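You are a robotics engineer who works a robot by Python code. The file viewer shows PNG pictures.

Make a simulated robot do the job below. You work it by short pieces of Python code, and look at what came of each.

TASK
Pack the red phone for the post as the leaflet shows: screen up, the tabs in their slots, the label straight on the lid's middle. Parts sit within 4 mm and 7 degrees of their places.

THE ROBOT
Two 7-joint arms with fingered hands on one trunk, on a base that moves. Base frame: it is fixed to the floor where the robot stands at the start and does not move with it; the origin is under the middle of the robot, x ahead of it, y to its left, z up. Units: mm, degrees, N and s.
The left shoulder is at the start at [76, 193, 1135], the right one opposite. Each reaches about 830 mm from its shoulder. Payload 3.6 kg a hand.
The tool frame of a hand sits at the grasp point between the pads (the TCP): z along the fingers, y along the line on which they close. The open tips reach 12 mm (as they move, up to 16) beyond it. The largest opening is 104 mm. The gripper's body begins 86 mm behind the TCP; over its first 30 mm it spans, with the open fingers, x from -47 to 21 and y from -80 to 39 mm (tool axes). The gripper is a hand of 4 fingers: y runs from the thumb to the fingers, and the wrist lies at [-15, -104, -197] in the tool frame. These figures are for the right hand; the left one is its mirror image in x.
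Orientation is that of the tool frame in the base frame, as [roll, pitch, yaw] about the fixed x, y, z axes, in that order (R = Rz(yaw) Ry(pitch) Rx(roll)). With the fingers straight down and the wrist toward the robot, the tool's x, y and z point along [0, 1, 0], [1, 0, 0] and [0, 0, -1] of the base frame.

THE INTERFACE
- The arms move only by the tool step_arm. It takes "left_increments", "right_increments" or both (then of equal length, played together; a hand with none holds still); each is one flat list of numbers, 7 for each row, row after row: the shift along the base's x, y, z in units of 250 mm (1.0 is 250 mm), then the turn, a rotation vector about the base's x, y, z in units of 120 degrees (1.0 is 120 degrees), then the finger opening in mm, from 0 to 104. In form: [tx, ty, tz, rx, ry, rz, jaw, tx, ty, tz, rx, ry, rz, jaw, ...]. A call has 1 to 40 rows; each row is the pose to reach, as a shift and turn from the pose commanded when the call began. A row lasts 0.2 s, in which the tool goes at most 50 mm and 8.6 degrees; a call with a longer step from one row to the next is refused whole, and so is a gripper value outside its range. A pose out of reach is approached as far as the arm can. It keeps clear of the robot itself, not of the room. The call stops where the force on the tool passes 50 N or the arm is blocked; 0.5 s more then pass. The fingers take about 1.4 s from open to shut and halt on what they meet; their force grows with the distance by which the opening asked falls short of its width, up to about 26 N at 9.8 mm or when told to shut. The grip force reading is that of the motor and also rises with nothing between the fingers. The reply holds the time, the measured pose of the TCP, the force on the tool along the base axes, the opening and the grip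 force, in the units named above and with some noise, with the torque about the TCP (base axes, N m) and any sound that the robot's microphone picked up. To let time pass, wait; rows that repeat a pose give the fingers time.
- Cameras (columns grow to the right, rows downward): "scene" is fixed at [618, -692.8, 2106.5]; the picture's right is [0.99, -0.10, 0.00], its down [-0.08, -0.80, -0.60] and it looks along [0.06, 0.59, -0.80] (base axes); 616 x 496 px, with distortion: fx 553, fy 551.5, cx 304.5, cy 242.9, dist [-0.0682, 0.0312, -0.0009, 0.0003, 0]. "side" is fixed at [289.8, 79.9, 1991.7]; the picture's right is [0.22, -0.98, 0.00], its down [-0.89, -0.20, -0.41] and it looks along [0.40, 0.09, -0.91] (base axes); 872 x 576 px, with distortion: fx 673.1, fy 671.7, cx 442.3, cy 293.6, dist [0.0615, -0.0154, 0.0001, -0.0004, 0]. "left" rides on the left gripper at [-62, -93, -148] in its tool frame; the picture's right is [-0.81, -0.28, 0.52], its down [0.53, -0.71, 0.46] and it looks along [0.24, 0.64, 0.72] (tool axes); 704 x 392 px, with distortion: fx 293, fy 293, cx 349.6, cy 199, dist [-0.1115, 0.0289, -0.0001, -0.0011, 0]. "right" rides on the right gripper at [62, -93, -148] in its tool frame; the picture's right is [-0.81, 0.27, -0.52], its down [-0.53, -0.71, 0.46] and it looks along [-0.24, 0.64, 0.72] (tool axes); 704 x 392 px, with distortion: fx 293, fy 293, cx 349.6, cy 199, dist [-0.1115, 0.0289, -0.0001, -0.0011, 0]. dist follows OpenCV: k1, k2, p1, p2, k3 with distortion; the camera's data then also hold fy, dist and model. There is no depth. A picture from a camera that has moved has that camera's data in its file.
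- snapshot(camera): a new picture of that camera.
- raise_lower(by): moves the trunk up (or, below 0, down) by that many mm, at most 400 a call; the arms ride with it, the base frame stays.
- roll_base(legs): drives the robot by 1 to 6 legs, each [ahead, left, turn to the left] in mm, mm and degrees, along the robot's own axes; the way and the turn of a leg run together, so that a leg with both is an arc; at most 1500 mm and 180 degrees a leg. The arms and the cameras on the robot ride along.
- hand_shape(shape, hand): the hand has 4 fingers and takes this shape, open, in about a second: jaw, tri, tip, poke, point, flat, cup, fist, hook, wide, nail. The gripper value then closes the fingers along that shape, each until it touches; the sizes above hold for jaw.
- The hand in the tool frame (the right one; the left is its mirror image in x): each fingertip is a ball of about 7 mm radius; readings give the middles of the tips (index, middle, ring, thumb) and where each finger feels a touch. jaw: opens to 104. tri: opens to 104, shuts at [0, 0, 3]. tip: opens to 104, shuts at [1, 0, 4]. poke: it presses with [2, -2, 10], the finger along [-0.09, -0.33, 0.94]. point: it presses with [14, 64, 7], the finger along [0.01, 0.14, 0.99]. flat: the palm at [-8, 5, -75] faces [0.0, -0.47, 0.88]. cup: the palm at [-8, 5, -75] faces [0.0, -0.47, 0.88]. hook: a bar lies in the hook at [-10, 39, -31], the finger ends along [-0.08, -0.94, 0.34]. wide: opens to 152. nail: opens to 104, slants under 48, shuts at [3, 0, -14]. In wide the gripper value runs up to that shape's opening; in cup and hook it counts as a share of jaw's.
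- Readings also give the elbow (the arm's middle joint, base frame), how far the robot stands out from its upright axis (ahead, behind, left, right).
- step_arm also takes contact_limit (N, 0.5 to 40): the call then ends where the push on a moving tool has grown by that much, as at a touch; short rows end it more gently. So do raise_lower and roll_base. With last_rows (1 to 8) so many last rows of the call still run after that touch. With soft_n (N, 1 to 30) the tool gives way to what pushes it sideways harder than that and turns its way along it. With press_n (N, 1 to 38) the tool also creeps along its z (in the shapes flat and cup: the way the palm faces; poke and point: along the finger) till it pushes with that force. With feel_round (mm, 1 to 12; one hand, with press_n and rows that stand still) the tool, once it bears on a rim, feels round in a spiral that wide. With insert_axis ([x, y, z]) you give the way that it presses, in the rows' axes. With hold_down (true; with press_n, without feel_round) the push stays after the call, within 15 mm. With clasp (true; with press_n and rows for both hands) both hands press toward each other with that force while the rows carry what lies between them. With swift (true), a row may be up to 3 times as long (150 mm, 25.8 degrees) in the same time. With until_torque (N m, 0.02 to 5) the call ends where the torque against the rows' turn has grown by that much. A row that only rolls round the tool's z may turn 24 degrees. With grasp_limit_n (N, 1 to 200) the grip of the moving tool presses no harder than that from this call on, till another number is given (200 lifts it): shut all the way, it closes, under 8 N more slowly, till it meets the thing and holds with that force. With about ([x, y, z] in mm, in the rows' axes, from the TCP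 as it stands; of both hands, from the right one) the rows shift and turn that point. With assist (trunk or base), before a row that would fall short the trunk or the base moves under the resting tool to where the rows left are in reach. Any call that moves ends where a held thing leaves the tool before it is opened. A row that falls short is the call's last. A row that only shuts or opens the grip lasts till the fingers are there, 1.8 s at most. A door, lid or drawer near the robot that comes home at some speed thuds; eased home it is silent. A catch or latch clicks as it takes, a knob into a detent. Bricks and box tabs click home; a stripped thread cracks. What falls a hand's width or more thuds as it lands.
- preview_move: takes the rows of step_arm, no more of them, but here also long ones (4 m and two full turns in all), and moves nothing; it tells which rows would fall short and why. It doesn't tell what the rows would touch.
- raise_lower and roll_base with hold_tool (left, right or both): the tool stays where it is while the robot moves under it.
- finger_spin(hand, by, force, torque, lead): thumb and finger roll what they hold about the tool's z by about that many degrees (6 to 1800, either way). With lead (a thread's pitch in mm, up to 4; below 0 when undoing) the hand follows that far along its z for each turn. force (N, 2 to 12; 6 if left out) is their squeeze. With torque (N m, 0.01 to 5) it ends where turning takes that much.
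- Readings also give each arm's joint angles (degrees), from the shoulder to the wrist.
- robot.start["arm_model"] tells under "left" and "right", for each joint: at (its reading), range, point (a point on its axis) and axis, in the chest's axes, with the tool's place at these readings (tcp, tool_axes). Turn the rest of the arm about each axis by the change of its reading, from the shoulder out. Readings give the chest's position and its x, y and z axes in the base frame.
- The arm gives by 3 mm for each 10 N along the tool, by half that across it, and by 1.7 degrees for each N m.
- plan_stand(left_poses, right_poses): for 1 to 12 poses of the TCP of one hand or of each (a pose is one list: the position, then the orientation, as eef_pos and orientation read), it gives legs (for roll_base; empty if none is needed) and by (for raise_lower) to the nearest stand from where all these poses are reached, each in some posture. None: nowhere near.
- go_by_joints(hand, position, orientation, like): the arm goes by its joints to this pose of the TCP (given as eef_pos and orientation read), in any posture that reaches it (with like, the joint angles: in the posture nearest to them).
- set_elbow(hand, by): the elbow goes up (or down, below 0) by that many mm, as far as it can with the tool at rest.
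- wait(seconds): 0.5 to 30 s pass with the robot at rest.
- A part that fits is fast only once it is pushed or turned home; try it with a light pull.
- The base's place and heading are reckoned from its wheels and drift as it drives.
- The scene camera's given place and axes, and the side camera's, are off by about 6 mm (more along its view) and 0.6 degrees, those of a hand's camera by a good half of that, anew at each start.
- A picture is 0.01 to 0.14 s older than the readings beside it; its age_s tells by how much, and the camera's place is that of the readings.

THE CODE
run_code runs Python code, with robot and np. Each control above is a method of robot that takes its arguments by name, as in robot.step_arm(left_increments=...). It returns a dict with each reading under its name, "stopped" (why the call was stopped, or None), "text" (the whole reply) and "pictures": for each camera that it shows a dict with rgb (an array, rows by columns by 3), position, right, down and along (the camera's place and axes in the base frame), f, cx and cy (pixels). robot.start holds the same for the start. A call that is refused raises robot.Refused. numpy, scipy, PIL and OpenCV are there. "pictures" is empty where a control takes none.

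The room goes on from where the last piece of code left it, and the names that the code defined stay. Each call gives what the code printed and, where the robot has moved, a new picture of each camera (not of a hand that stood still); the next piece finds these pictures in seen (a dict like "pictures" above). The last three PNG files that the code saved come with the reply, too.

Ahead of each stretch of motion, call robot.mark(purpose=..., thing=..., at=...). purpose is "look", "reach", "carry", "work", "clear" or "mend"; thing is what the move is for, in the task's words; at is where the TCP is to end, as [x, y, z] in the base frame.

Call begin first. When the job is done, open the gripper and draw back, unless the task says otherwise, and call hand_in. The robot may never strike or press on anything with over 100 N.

Request:
begin()

```text
The code runs in /workdir/runs/start0.
t: 0.0
left_eef_pos: [447.8, 350.2, 1067.8]
left_orientation: [180.0, 0.1, 90.0]
left_wrist_force: [0.4, -0.6, 0.1]
left_moment: [0.04, -0.01, -0.02]
left_grip_width: 103.5
left_grasp_force: 0.1
left_shape: jaw
left_fingertips: [[-5.9, 57.3, 3.0], [10.6, 58.8, 3.7], [27.9, 59.6, 0.5], [-0.1, -58.7, 1.9]]
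left_joint angles: [69.6, 65.8, 1.9, 121.7, 71.0, -105.8, 29.1]
left_elbow: [176.9, 476.5, 1053.0]
right_eef_pos: [355.1, -13.3, 1127.3]
right_orientation: [-180.0, 0.0, 90.0]
right_wrist_force: [-0.2, 0.1, 0.3]
right_moment: [0.0, -0.01, 0.01]
right_grip_width: 103.3
right_grasp_force: 0.0
right_shape: jaw
right_fingertips: [[5.4, 58.2, 2.5], [-11.3, 59.1, 4.1], [-28.1, 58.5, -0.3], [-0.5, -58.2, 1.8]]
right_joint angles: [140.3, 22.5, -63.5, 130.3, -89.9, 115.2, -75.8]
right_elbow: [353.5, -290.6, 1246.4]
trunk travel left (down, up): [-368.0, 168.0]
robot x, y, heading: [0.4, -4.9, -0.1]
stands out: [524.0, 268.0, 554.0, 358.0]
chest position: [59.8, 0.4, 1145.3]
chest axes: [[0.8613, 0.0, -0.508], [0.0, 1.0, 0.0], [0.508, 0.0, 0.8613]]
at 0 s; pictures: scene, right, left, side
```

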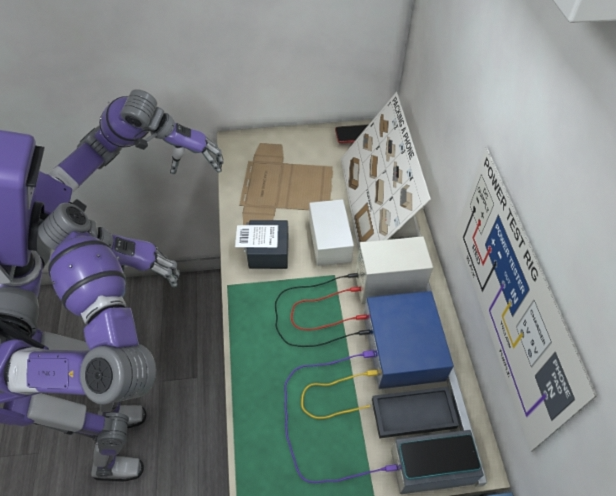

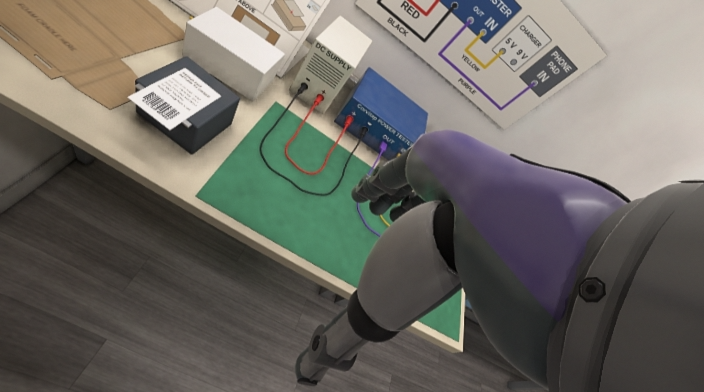

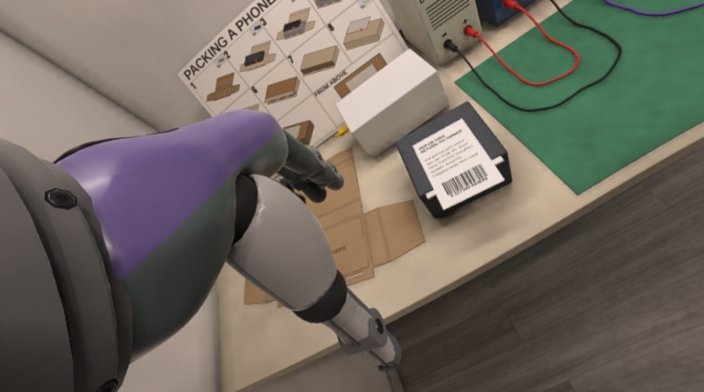

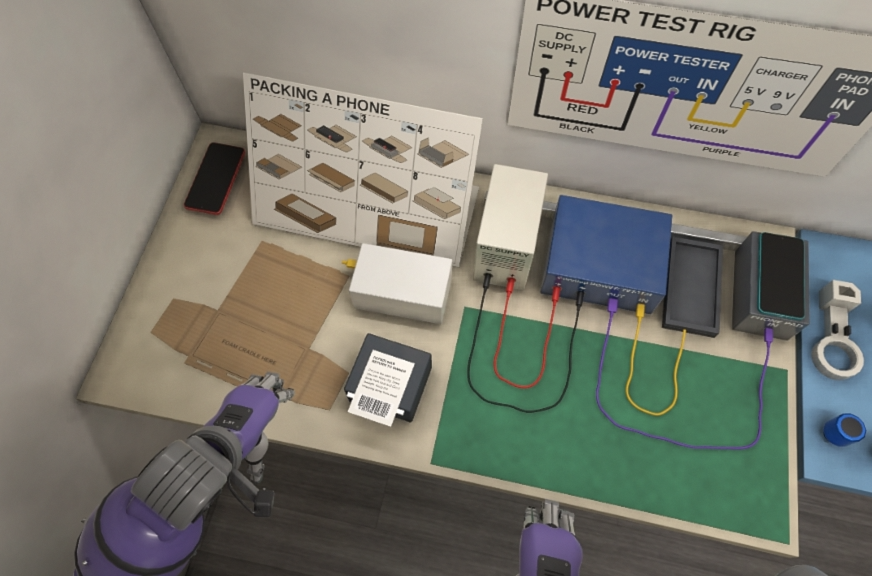

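```python
from PIL import Image
import cv2, os
print(os.getcwd())
print(robot.start.keys())
P=robot.start['pictures']
for k,v in P.items():
    print(k,{a:(b if a!='rgb' else b.shape) for a,b in v.items()})
def crop(pic,box,s,name):
    im=Image.fromarray(pic['rgb']).crop(box)
    im=im.resize((int(im.width*s),int(im.height*s)),Image.LANCZOS); im.save(name)
crop(P['side'],(235,65,495,275),5,'a.png')
crop(P['side'],(130,220,470,440),4,'b.png')
crop(P['left'],(170,0,530,230),4,'c.png')
print(robot.start['arm_model'])
```

```text
/workdir/runs/start0
dict_keys(['stopped', 'text', 't', 'left_eef_pos', 'left_orientation', 'left_wrist_force', 'left_moment', 'left_grip_width', 'left_grasp_force', 'left_shape', 'left_fingertips', 'left_joint angles', 'left_elbow', 'right_eef_pos', 'right_orientation', 'right_wrist_force', 'right_moment', 'right_grip_width', 'right_grasp_force', 'right_shape', 'right_fingertips', 'right_joint angles', 'right_elbow', 'trunk travel left (down, up)', 'robot x, y, heading', 'stands out', 'chest position', 'chest axes', 'pictures', 'arm_model'])
scene {'position': array([ 618. , -692.8, 2106.5]), 'right': array([ 0.9946, -0.1041,  0.    ]), 'down': array([-0.0834, -0.7969, -0.5983]), 'along': array([ 0.0623,  0.595 , -0.8013]), 'f': 553.0, 'cx': 304.5, 'cy': 242.9, 'fy': 551.5, 'dist': array([-0.0682,  0.0312, -0.0009,  0.0003,  0.    ]), 'model': 'radial', 'age_s': 0.058, 'rgb': (496, 616, 3)}
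right {'position': array([ 261.5,   49.4, 1273.1]), 'right': array([ 0.2758, -0.8099,  0.5176]), 'down': array([-0.7135, -0.5334, -0.4543]), 'along': array([ 0.6441, -0.244 , -0.725 ]), 'f': 293.0, 'cx': 349.6, 'cy': 199.0, 'fy': 293.0, 'dist': array([-1.115e-01,  2.890e-02, -1.000e-04, -1.100e-03,  0.000e+00]), 'model': 'radial', 'age_s': 0.049, 'rgb': (392, 704, 3)}
left {'position': array([ 355.5,  289.7, 1215.9]), 'right': array([-0.2755, -0.8106, -0.5169]), 'down': array([-0.7123,  0.5331, -0.4564]), 'along': array([ 0.6456,  0.2424, -0.7242]), 'f': 293.0, 'cx': 349.6, 'cy': 199.0, 'fy': 293.0, 'dist': array([-1.115e-01,  2.890e-02, -1.000e-04, -1.100e-03,  0.000e+00]), 'model': 'radial', 'age_s': 0.045, 'rgb': (392, 704, 3)}
side {'position': array([ 289.8,   79.9, 1991.7]), 'right': array([ 0.2151, -0.9766,  0.    ]), 'down': array([-0.8911, -0.1963, -0.4092]), 'along': array([ 0.3997,  0.088 , -0.9124]), 'f': 673.1, 'cx': 442.3, 'cy': 293.6, 'fy': 671.7, 'dist': array([ 0.0615, -0.0154,  0.0001, -0.0004,  0.    ]), 'model': 'radial', 'age_s': 0.106, 'rgb': (576, 872, 3)}
{'left': {'at': [69.63, 65.79, 1.95, 121.69, 71.02, -105.83, 29.07], 'range': [[-66.0, 170.0], [-23.0, 147.0], [-147.0, 147.0], [2.0, 144.0], [-164.0, 164.0], [-115.0, 115.0], [-172.0, 172.0]], 'point': [[20.0, 124.6, 0.0], [20.0, 192.6, 0.0], [56.0, 278.0, -13.4], [149.2, 477.6, -16.9], [170.1, 457.4, 75.3], [183.6, 365.9, 247.9], [234.5, 365.8, 226.9]], 'axis': [[0.0, -1.0, 0.0], [0.3481, 0.0, 0.9375], [-0.3844, -0.9121, 0.1427], [0.8663, -0.4098, -0.2854], [-0.0694, 0.4672, -0.8814], [-0.1859, -0.8741, -0.4487], [-0.924, 0.0003, 0.3824]], 'slides': [False, False, False, False, False, False, False], 'tcp': [373.8, 350.8, 131.0], 'tool_axes': [[0.0002, 1.0, -0.0003], [0.8615, 0.0, 0.5078], [0.5078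, -0.0003, -0.8615]]}, 'right': {'at': [140.32, 22.48, -63.46, 130.31, -89.86, 115.16, -75.85], 'range': [[-66.0, 170.0], [-23.0, 147.0], [-147.0, 147.0], [2.0, 144.0], [-164.0, 164.0], [-115.0, 115.0], [-172.0, 172.0]], 'point': [[20.0, -124.6, 0.0], [20.0, -192.6, 0.0], [75.2, -228.4, 66.6], [200.4, -287.8, 237.9], [167.2, -199.8, 260.2], [73.7, -27.9, 252.0], [124.5, -27.9, 231.0]], 'axis': [[0.0, -1.0, 0.0], [0.7696, 0.0, -0.6385], [0.59, -0.3823, 0.7112], [-0.7976, -0.4129, 0.4397], [-0.4774, 0.8777, -0.0417], [-0.3706, -0.2442, -0.8961], [0.9241, 0.0, -0.3822]], 'slides': [False, False, False, False, False, False, False], 'tcp': [263.8, -12.9, 135.2], 'tool_axes': [[0.0001, 1.0, 0.0003], [0.8614, -0.0003, 0.508], [0.508, 0.0002, -0.8614]]}}
at 0 s; pictures: a.png, b.png, c.png
```

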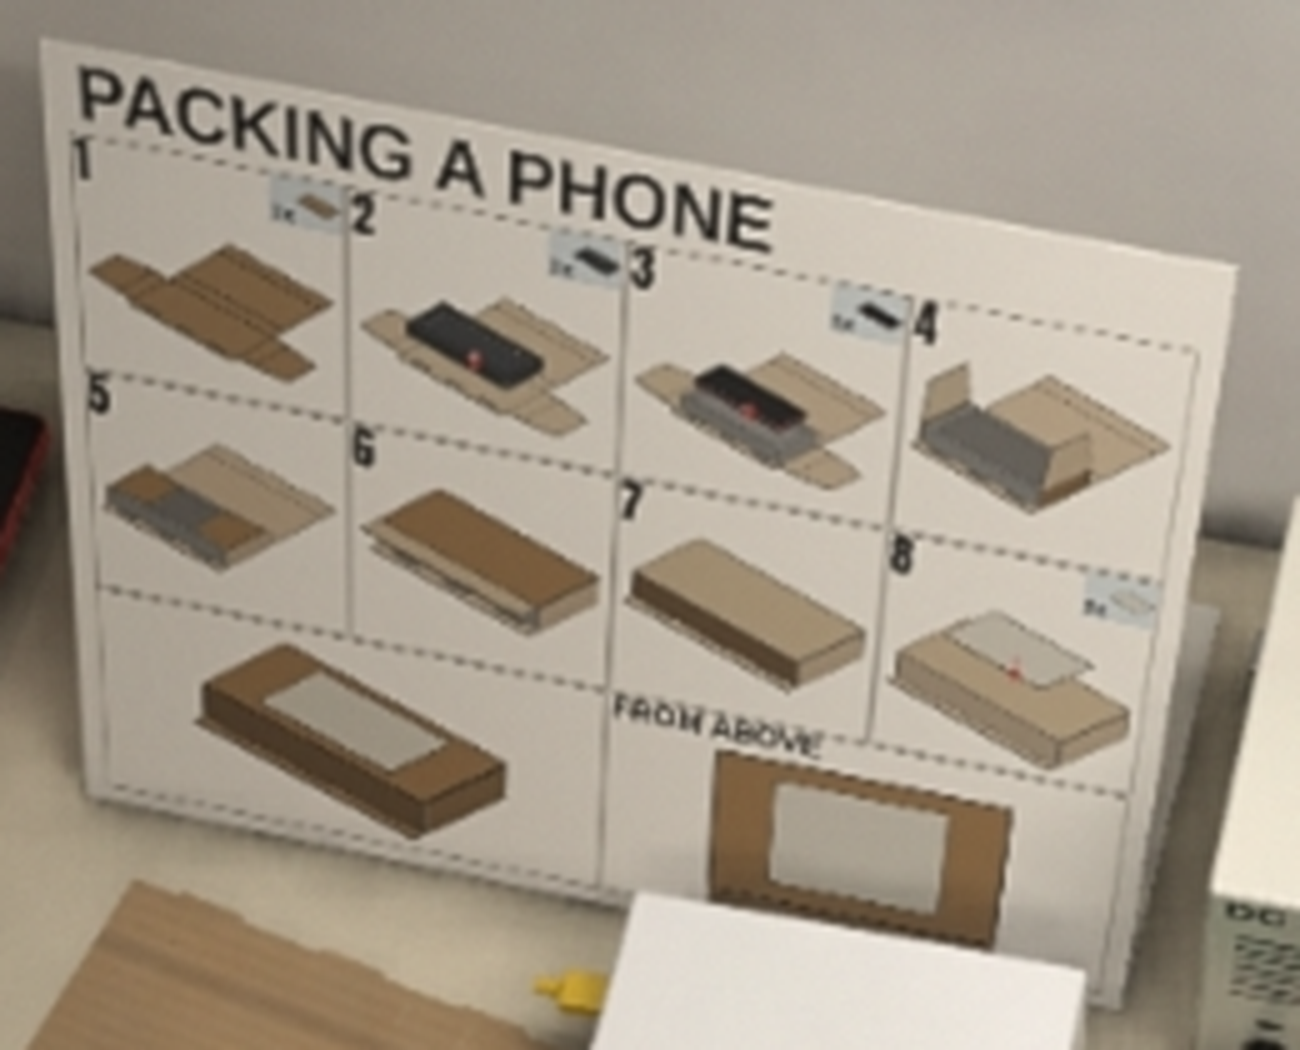

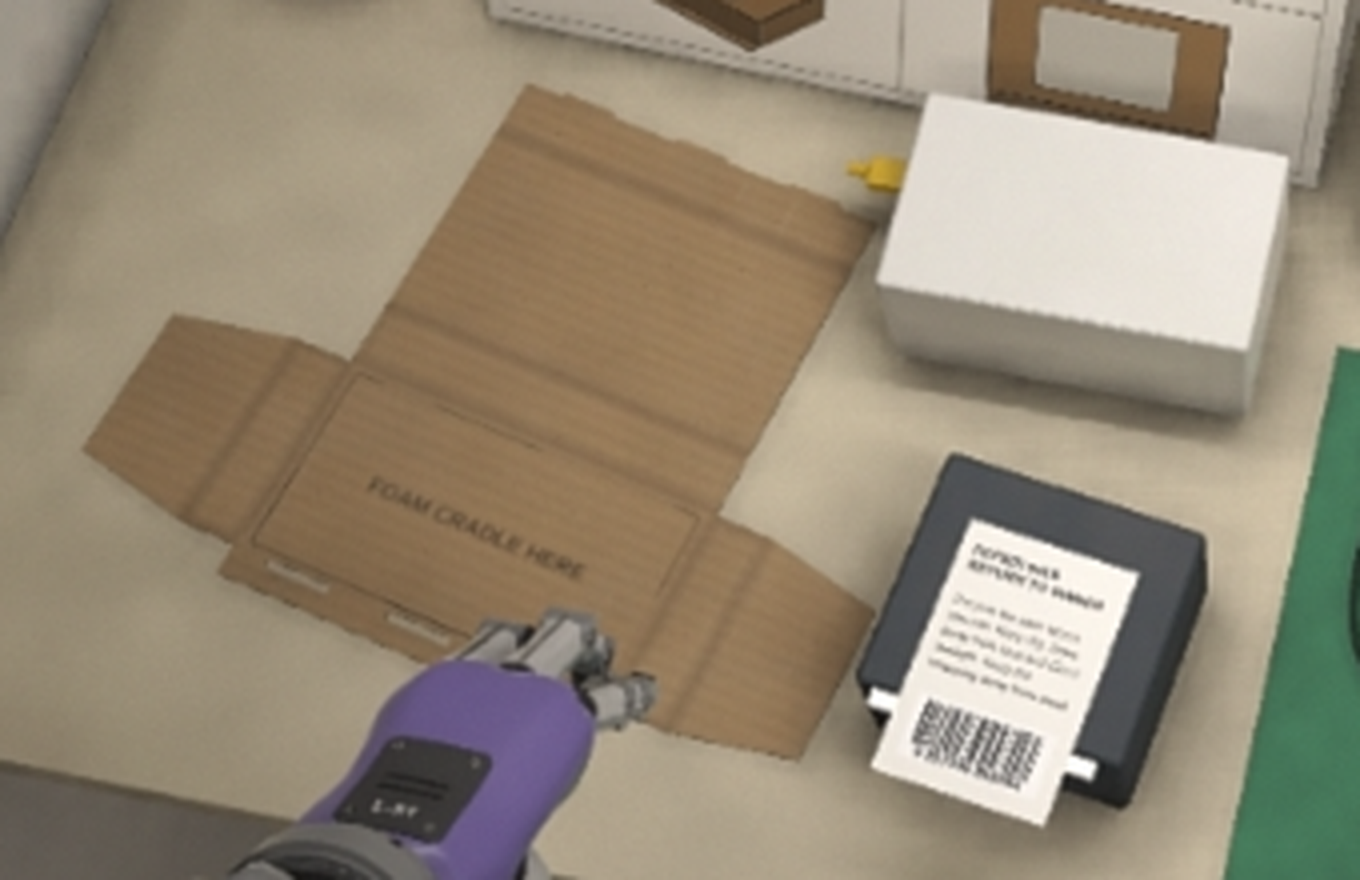

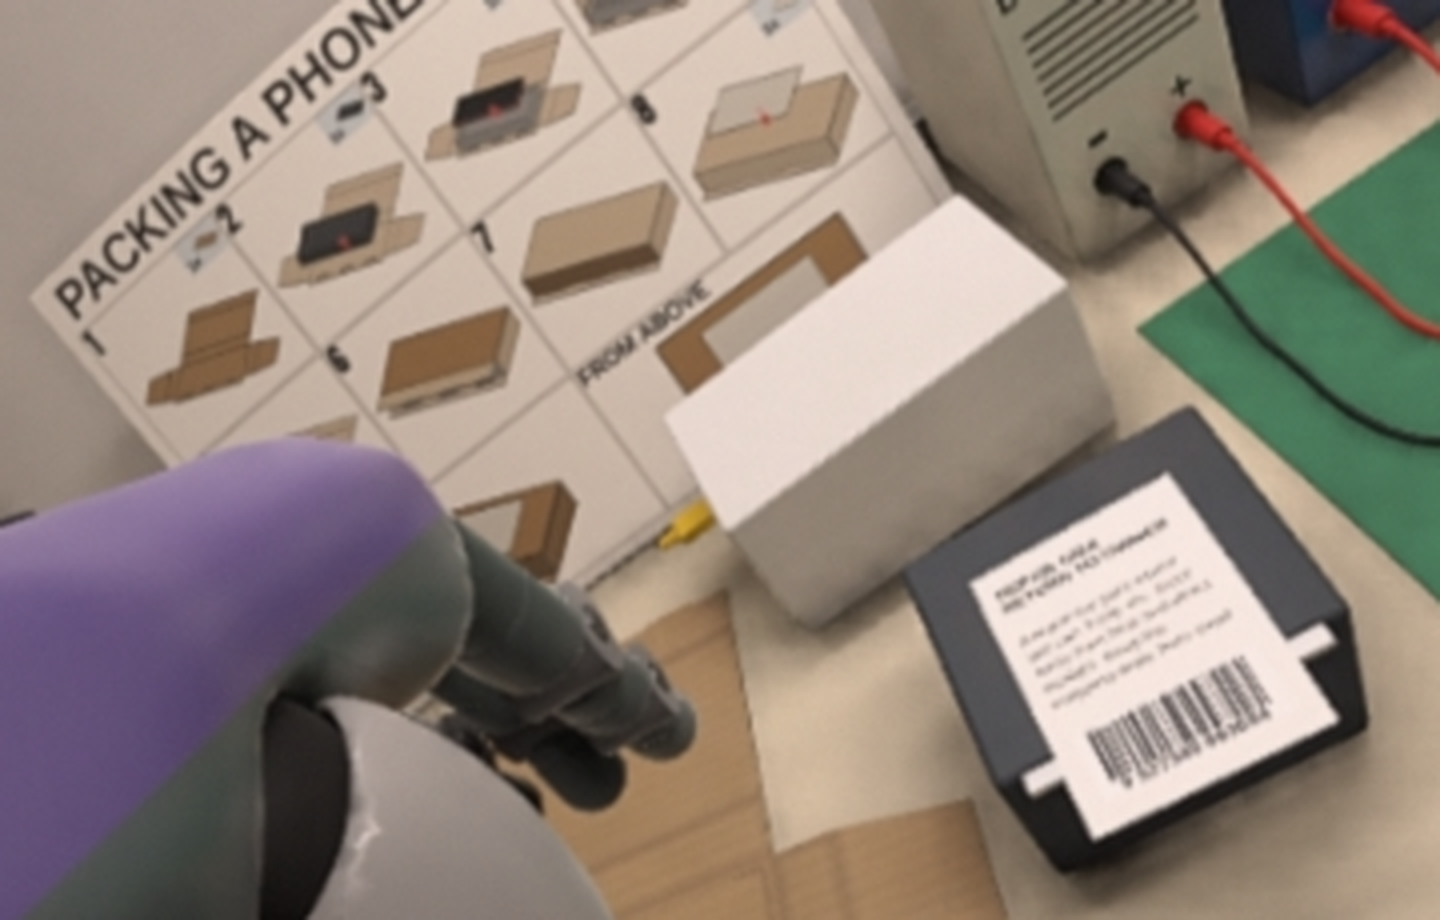

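```python
crop(P['side'],(620,200,830,370),6,'a.png')
crop(P['scene'],(340,360,510,496),7,'b.png')
crop(P['scene'],(210,85,440,290),6,'c.png')
```

```text
at 0 s; pictures: a.png, b.png, c.png
```

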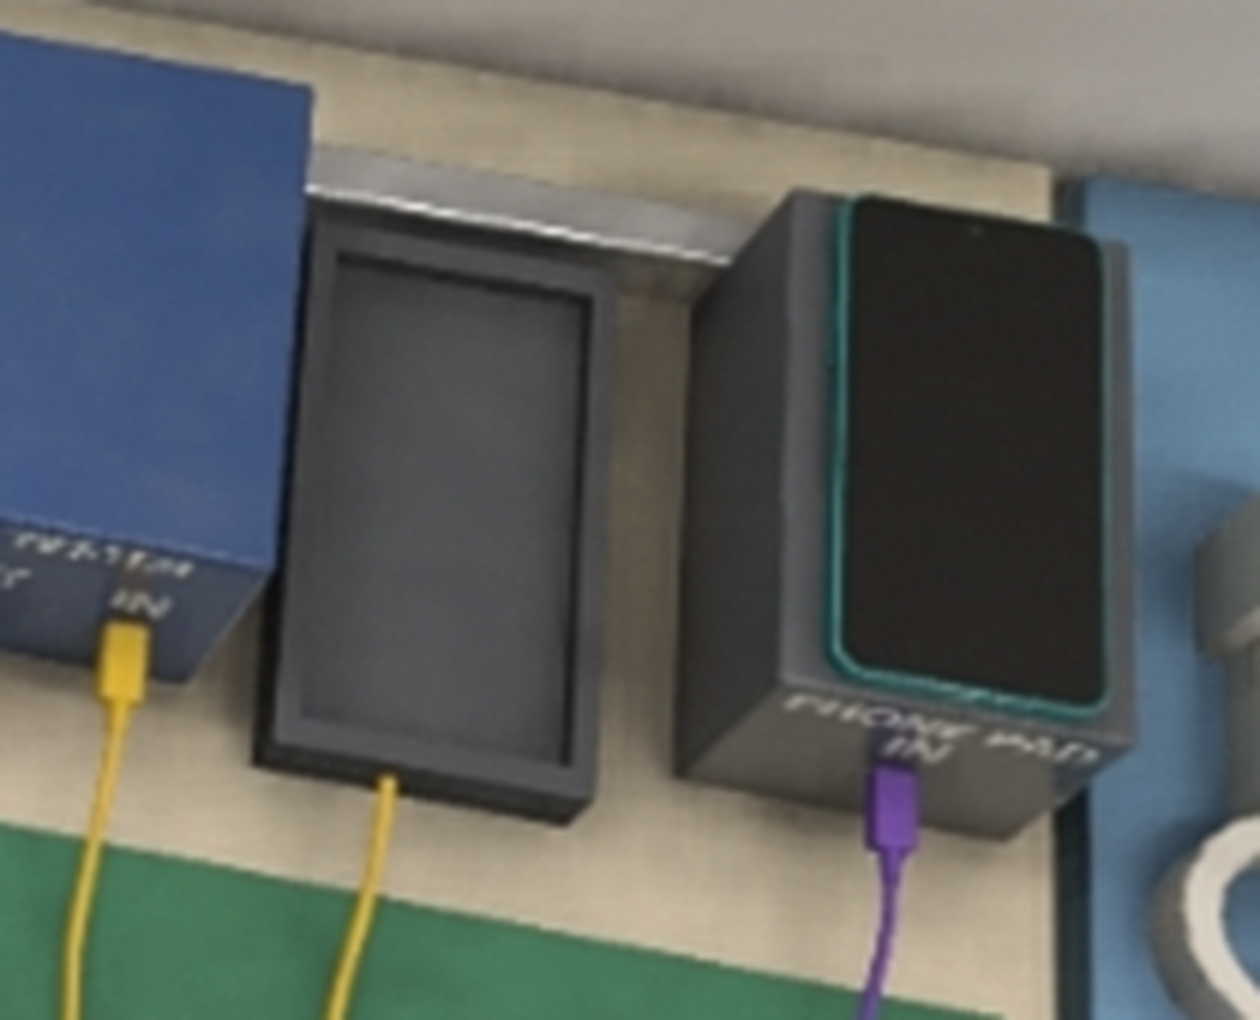

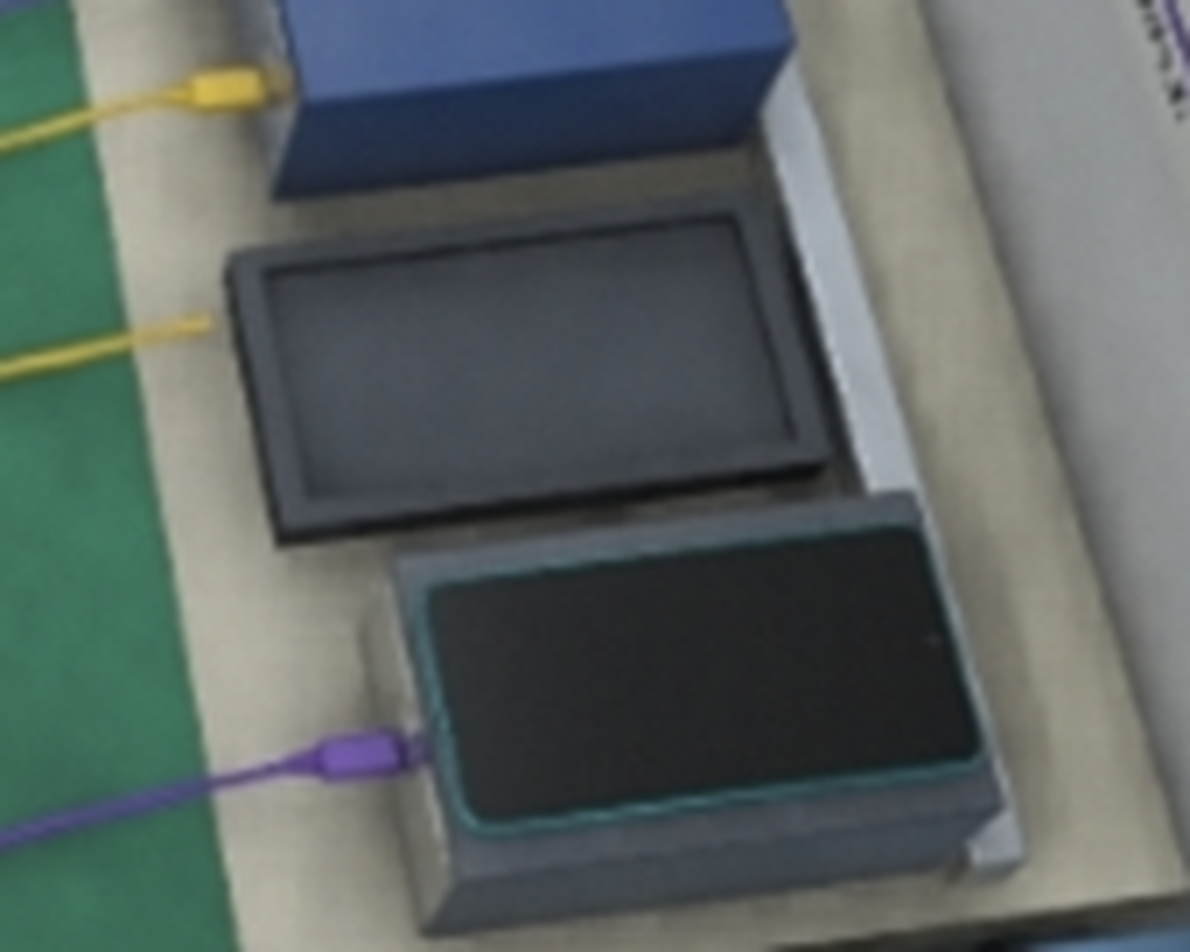

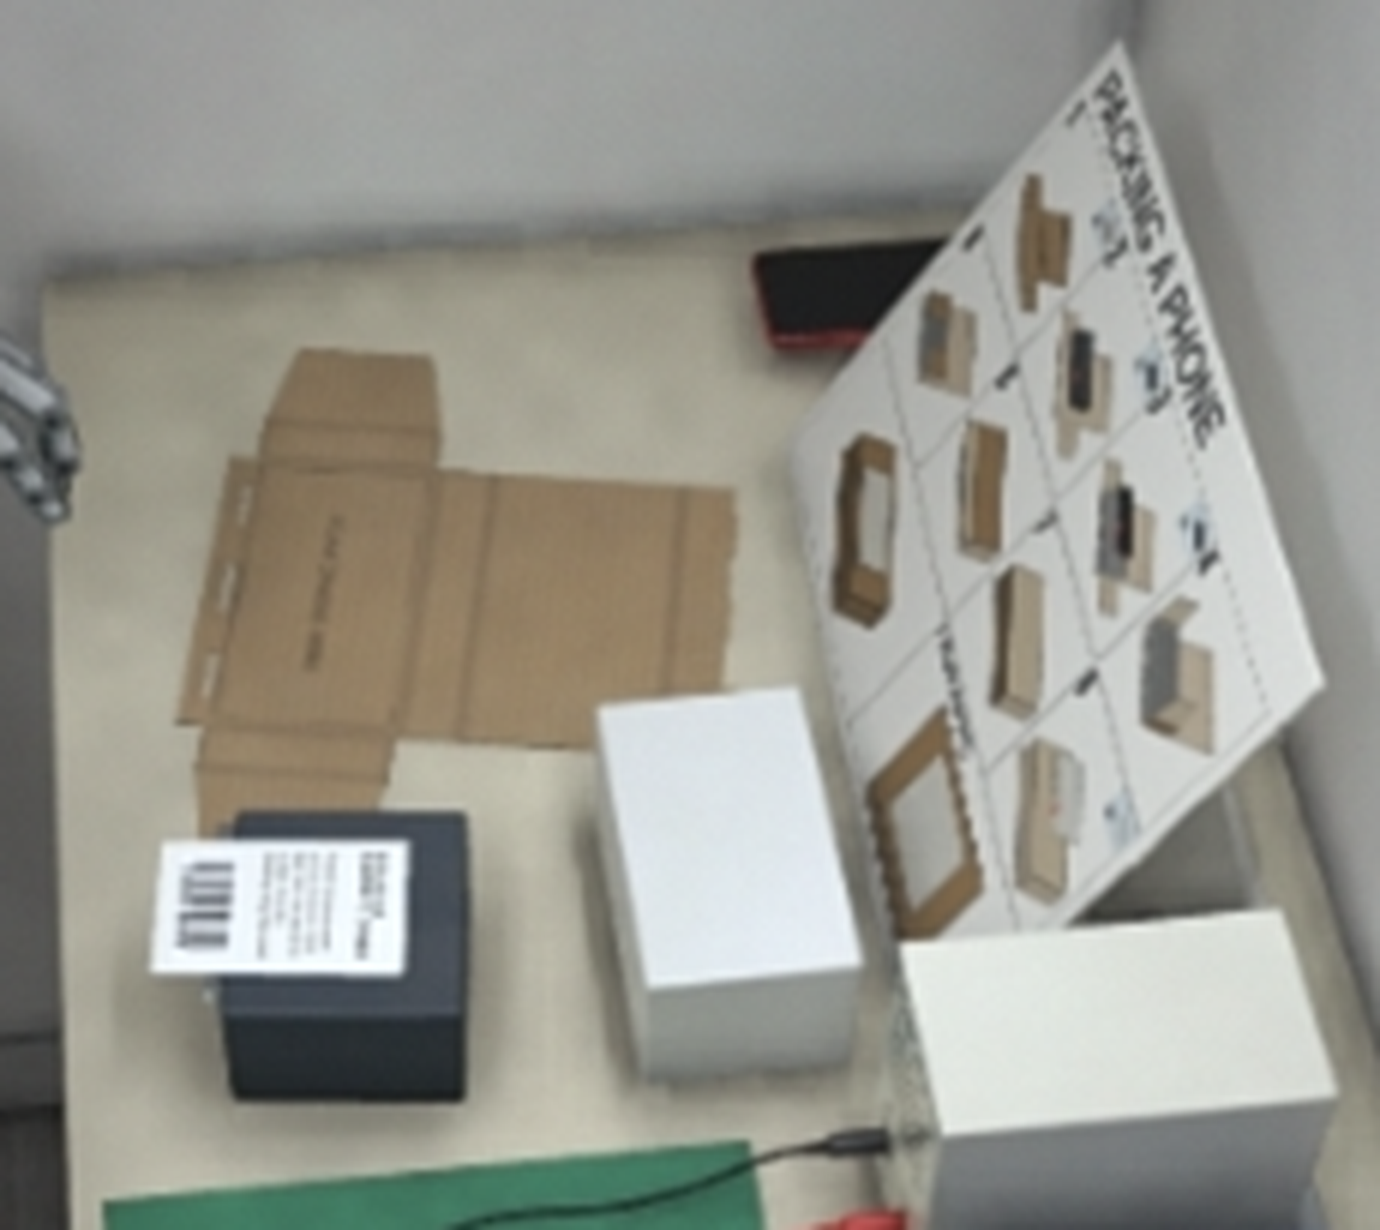

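```python
from scipy.spatial.transform import Rotation as Rot
from scipy.optimize import least_squares
from PIL import ImageDraw
def avg(cam,n=8):
    ps=[robot.snapshot(camera=cam) for _ in range(n)]
    ps=[p['pictures'][cam] for p in ps]
    q=dict(ps[-1]); q['rgb']=np.clip(np.mean([p['rgb'].astype(float) for p in ps],0)+.5,0,255).astype(np.uint8)
    for k in ['position','right','down','along']:
        q[k]=np.mean([p[k] for p in ps],0)
    return q
def KR(p):
    K=np.array([[p['f'],0,p['cx']],[0,p.get('fy',p['f']),p['cy']],[0,0,1.]])
    R=np.array([p['right'],p['down'],p['along']]); U,_,V=np.linalg.svd(R); R=U@V
    return K,R
def ray(p,uv):
    K,R=KR(p)
    n=cv2.undistortPointsIter(np.array(uv,float).reshape(-1,1,2),K,np.array(p['dist']),None,None,(3,100,1e-9)).reshape(-1,2)
    d=np.c_[n,np.ones(len(n))]@R
    d/=np.linalg.norm(d,axis=1)[:,None]
    return d if np.ndim(uv)>1 else d[0]
def proj(p,X):
    K,R=KR(p); X=np.array(X,float); c=(X.reshape(-1,3)-p['position'])@R.T
    uv=cv2.projectPoints(c,np.zeros(3),np.zeros(3),K,np.array(p['dist']))[0].reshape(-1,2)
    return uv if X.ndim>1 else uv[0]
def onz(p,uv,z):
    d=ray(p,uv); o=np.array(p['position'])
    t=(z-o[2])/d[...,2]
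    return o+d*np.array(t)[...,None]
def tri(obs):
    A=np.zeros((3,3));b=np.zeros(3)
    for p,uv in obs:
        d=ray(p,uv);M=np.eye(3)-np.outer(d,d);A+=M;b+=M@p['position']
    X=np.linalg.solve(A,b)
    return X.round(1),[np.round(proj(p,X)-uv,1) for p,uv in obs]
def gcrop(pic,box,s,name,step=10,pts=None,gain=1):
    rgb=pic['rgb'] if gain==1 else np.clip(255*(pic['rgb']/255.)**(1/gain),0,255).astype(np.uint8)
    im=Image.fromarray(rgb).crop(box)
    im=im.resize((int(im.width*s),int(im.height*s)),Image.BICUBIC)
    d=ImageDraw.Draw(im)
    if step:
      for u in range((box[0]//step+1)*step,box[2],step):
        x=(u+.5-box[0])*s; d.line([(x,0),(x,8)],fill='yellow'); d.text((x+2,8),str(u),fill='yellow')
      for v in range((box[1]//step+1)*step,box[3],step):
        y=(v+.5-box[1])*s; d.line([(0,y),(8,y)],fill='yellow'); d.text((10,y-5),str(v),fill='yellow')
    if pts is not None:
        for uv in pts:
            x=(uv[0]+.5-box[0])*s;y=(uv[1]+.5-box[1])*s
            d.ellipse([x-2,y-2,x+2,y+2],outline='cyan')
    im.save(name)
S0={c:avg(c,12) for c in ['side','scene','left','right']}
np.set_printoptions(suppress=True,precision=2,linewidth=160)
def uvc(box,s,x,y): return np.array([box[0]+x/s-.5,box[1]+y/s-.5])
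bs=(130,220,470,440); bc=(210,85,440,290); bl=(170,0,530,230)
pairs={
'white_nl':[('side',uvc(bs,4,877,283)),('scene',uvc(bc,6,597,708)),('left',uvc(bl,4,733,530))],
'white_fl':[('side',uvc(bs,4,929,94)),('scene',uvc(bc,6,797,688)),('left',uvc(bl,4,666,412))],
'white_fr':[('side',uvc(bs,4,1287,157)),('scene',uvc(bc,6,860,964)),('left',uvc(bl,4,957,196))],
'white_nr':[('side',uvc(bs,4,1248,348)),('scene',uvc(bc,6,647,987)),('left',uvc(bl,4,1066,284))],
'lab_nl':[('side',uvc(bs,4,872,767)),('scene',uvc(bc,6,163,842)),('left',uvc(bl,4,1095,840))],
'lab_fl':[('side',uvc(bs,4,972,518)),('scene',uvc(bc,6,409,841)),('left',uvc(bl,4,970,580))],
'lab_fr':[('side',uvc(bs,4,1139,574)),('scene',uvc(bc,6,405,975)),('left',uvc(bl,4,1170,472))],
'lab_nr':[('side',uvc(bs,4,1044,826)),('scene',uvc(bc,6,151,973)),('left',uvc(bl,4,1339,719))],
'box_fl':[('side',uvc(bs,4,528,85)),('scene',uvc(bc,6,735,489))],
'box_nl':[('side',uvc(bs,4,219,573)),('scene',uvc(bc,6,230,457))],
'flapL_n':[('side',uvc(bs,4,83,448)),('scene',uvc(bc,6,298,349))],
'flapL_f':[('side',uvc(bs,4,174,314)),('scene',uvc(bc,6,432,355))],
'inR':[('side',uvc(bs,4,718,514)),('scene',uvc(bc,6,395,738)),('left',uvc(bl,4,776,852))],
}
for k,o in pairs.items(): print(k,*tri([(S0[c],uv) for c,uv in o]))
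gcrop(S0['side'],(140,230,360,420),6,'a.png')
gcrop(S0['right'],(0,0,300,200),4.5,'b.png')
gcrop(S0['side'],(160,100,300,240),8,'c.png')
```

```text
white_nl [737.8 342.4 912.9] [array([ 2.6, -1.9]), array([-0.5, -1.8]), array([2. , 2.6])]
white_fl [833.4 343.9 916.2] [array([ 2.8, -2.3]), array([-0.8, -2.2]), array([2.5, 2.6])]
white_fr [839.2 180.7 912.3] [array([ 2. , -2.6]), array([-0.5, -2.3]), array([3.5, 2.6])]
white_nr [743.5 178.1 911.2] [array([ 1.8, -2.3]), array([-0.1, -2.2]), array([3.7, 2.7])]
lab_nl [530.9 288.6 903.3] [array([ 2.2, -2.3]), array([ 0.2, -1.6]), array([3.6, 4.1])]
lab_fl [643.5 275.5 907. ] [array([ 2.3, -2.5]), array([-0.3, -1.9]), array([3.2, 3.3])]
lab_fr [635.9 200.4 904.1] [array([ 2.5, -2.8]), array([-0.3, -1.9]), array([3.3, 3.7])]
lab_nr [523.1 213.6 902.4] [array([ 2.4, -2.7]), array([ 0.2, -1.6]), array([3.9, 4.7])]
box_fl [839.5 566.1 817.4] [array([-0. , -0.1]), array([-0.1,  0.1])]
box_nl [568.8 619.5 817.8] [array([0.1, 0.2]), array([ 0.1, -0.1])]
flapL_n [611.3 700.5 819.5] [array([0.2, 0.8]), array([ 0.3, -0.3])]
flapL_f [684.8 686.4 819.6] [array([0. , 0.2]), array([ 0.1, -0.1])]
inR [643.6 400.6 835.4] [array([ 2.6, -2.1]), array([-0.1, -1.9]), array([2.5, 3. ])]
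at 0 s; pictures: a.png, b.png, c.png
```

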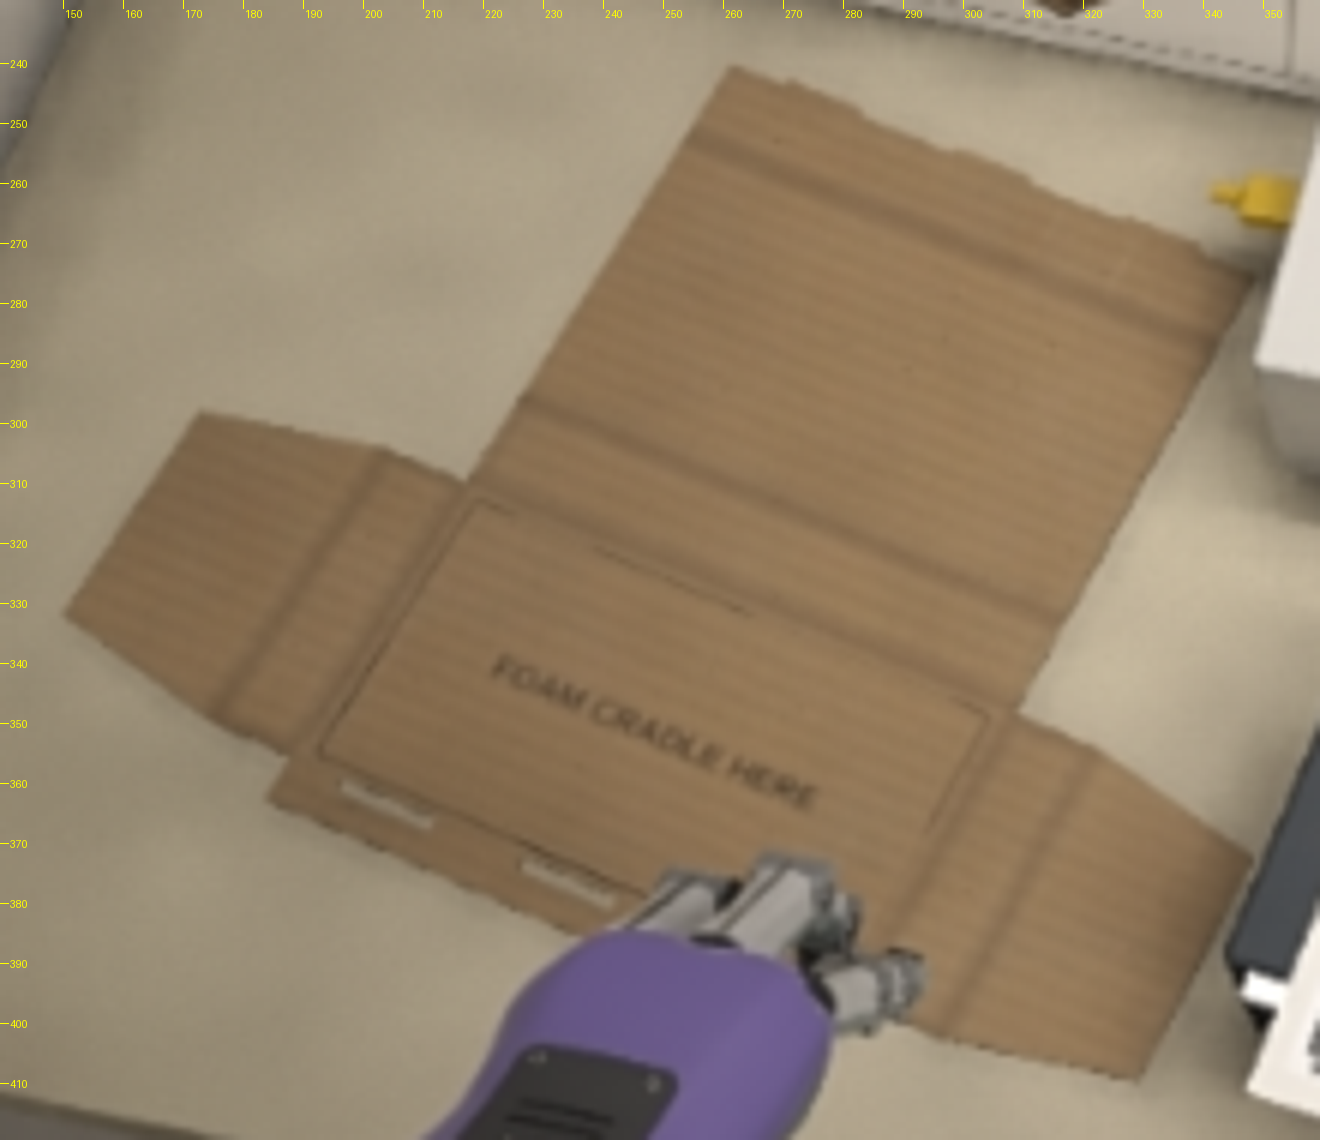

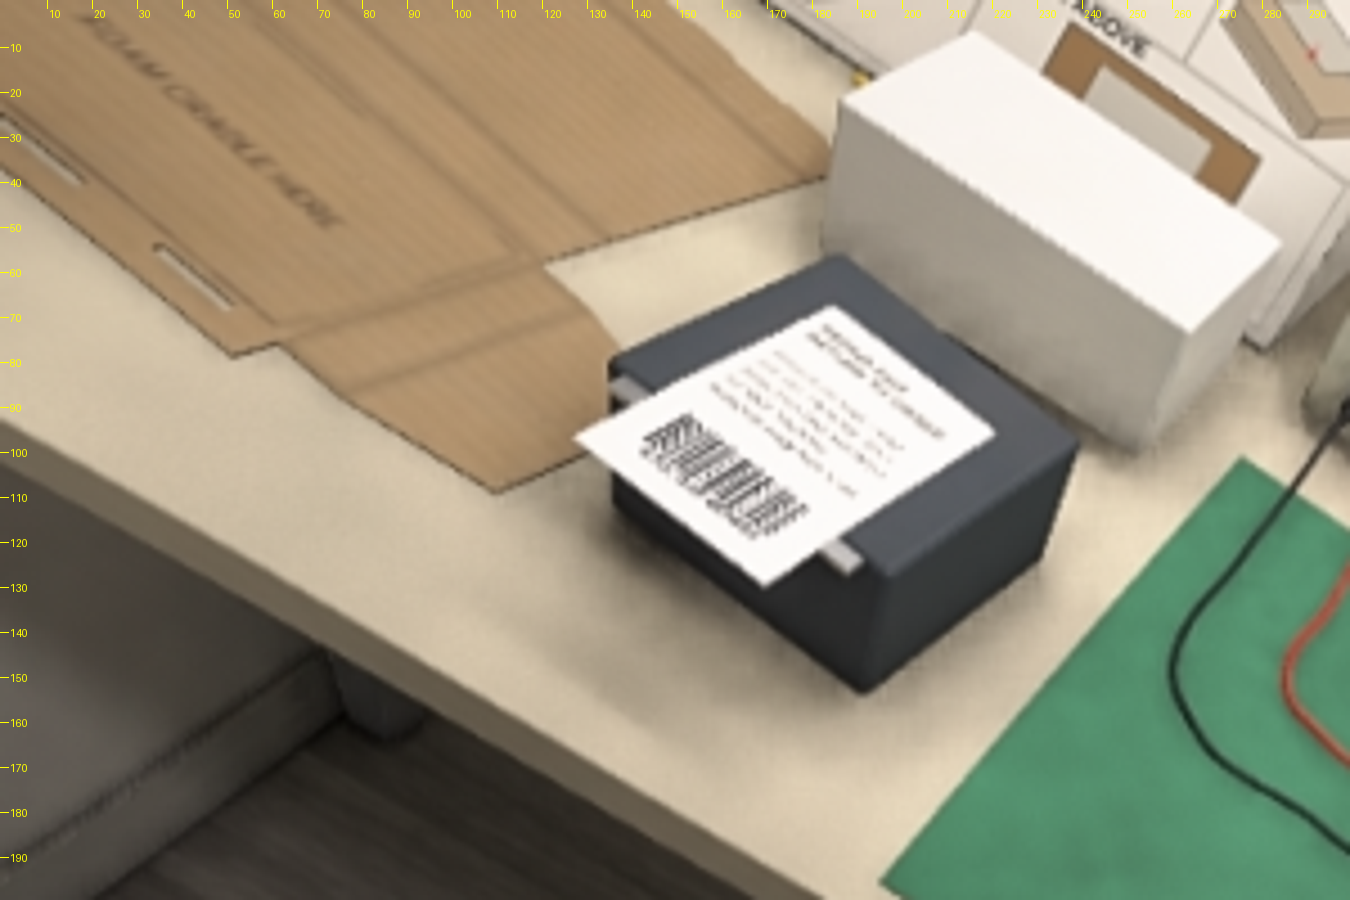

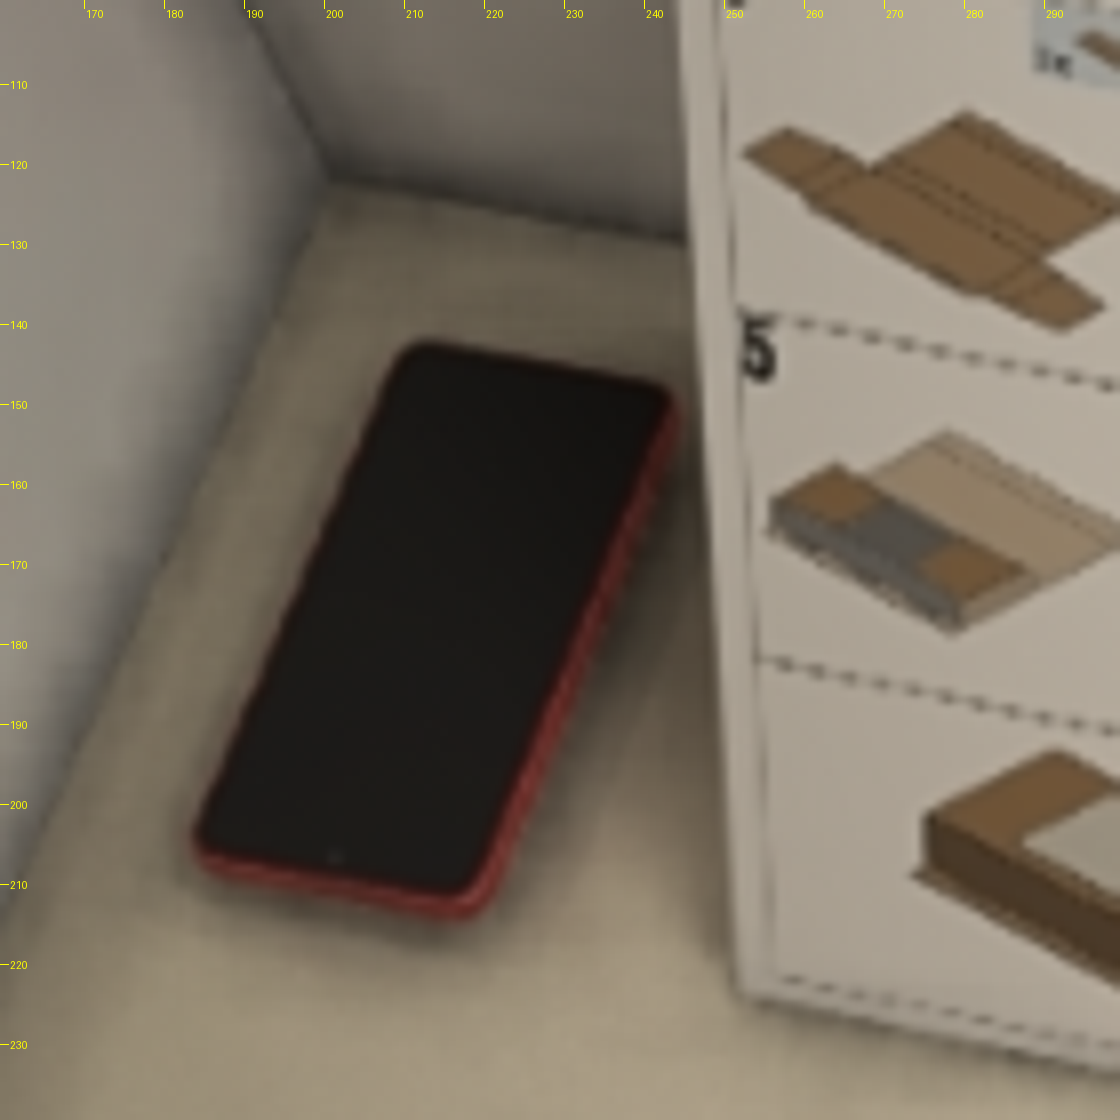

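```python
gcrop(S0['side'],(420,150,820,570),3,'a.png',step=20)
gcrop(S0['scene'],(210,220,500,496),4.5,'b.png',step=20)
gcrop(S0['right'],(180,0,480,360),3.5,'c.png',step=20)
```

```text
at 0 s; pictures: a.png, b.png, c.png
```

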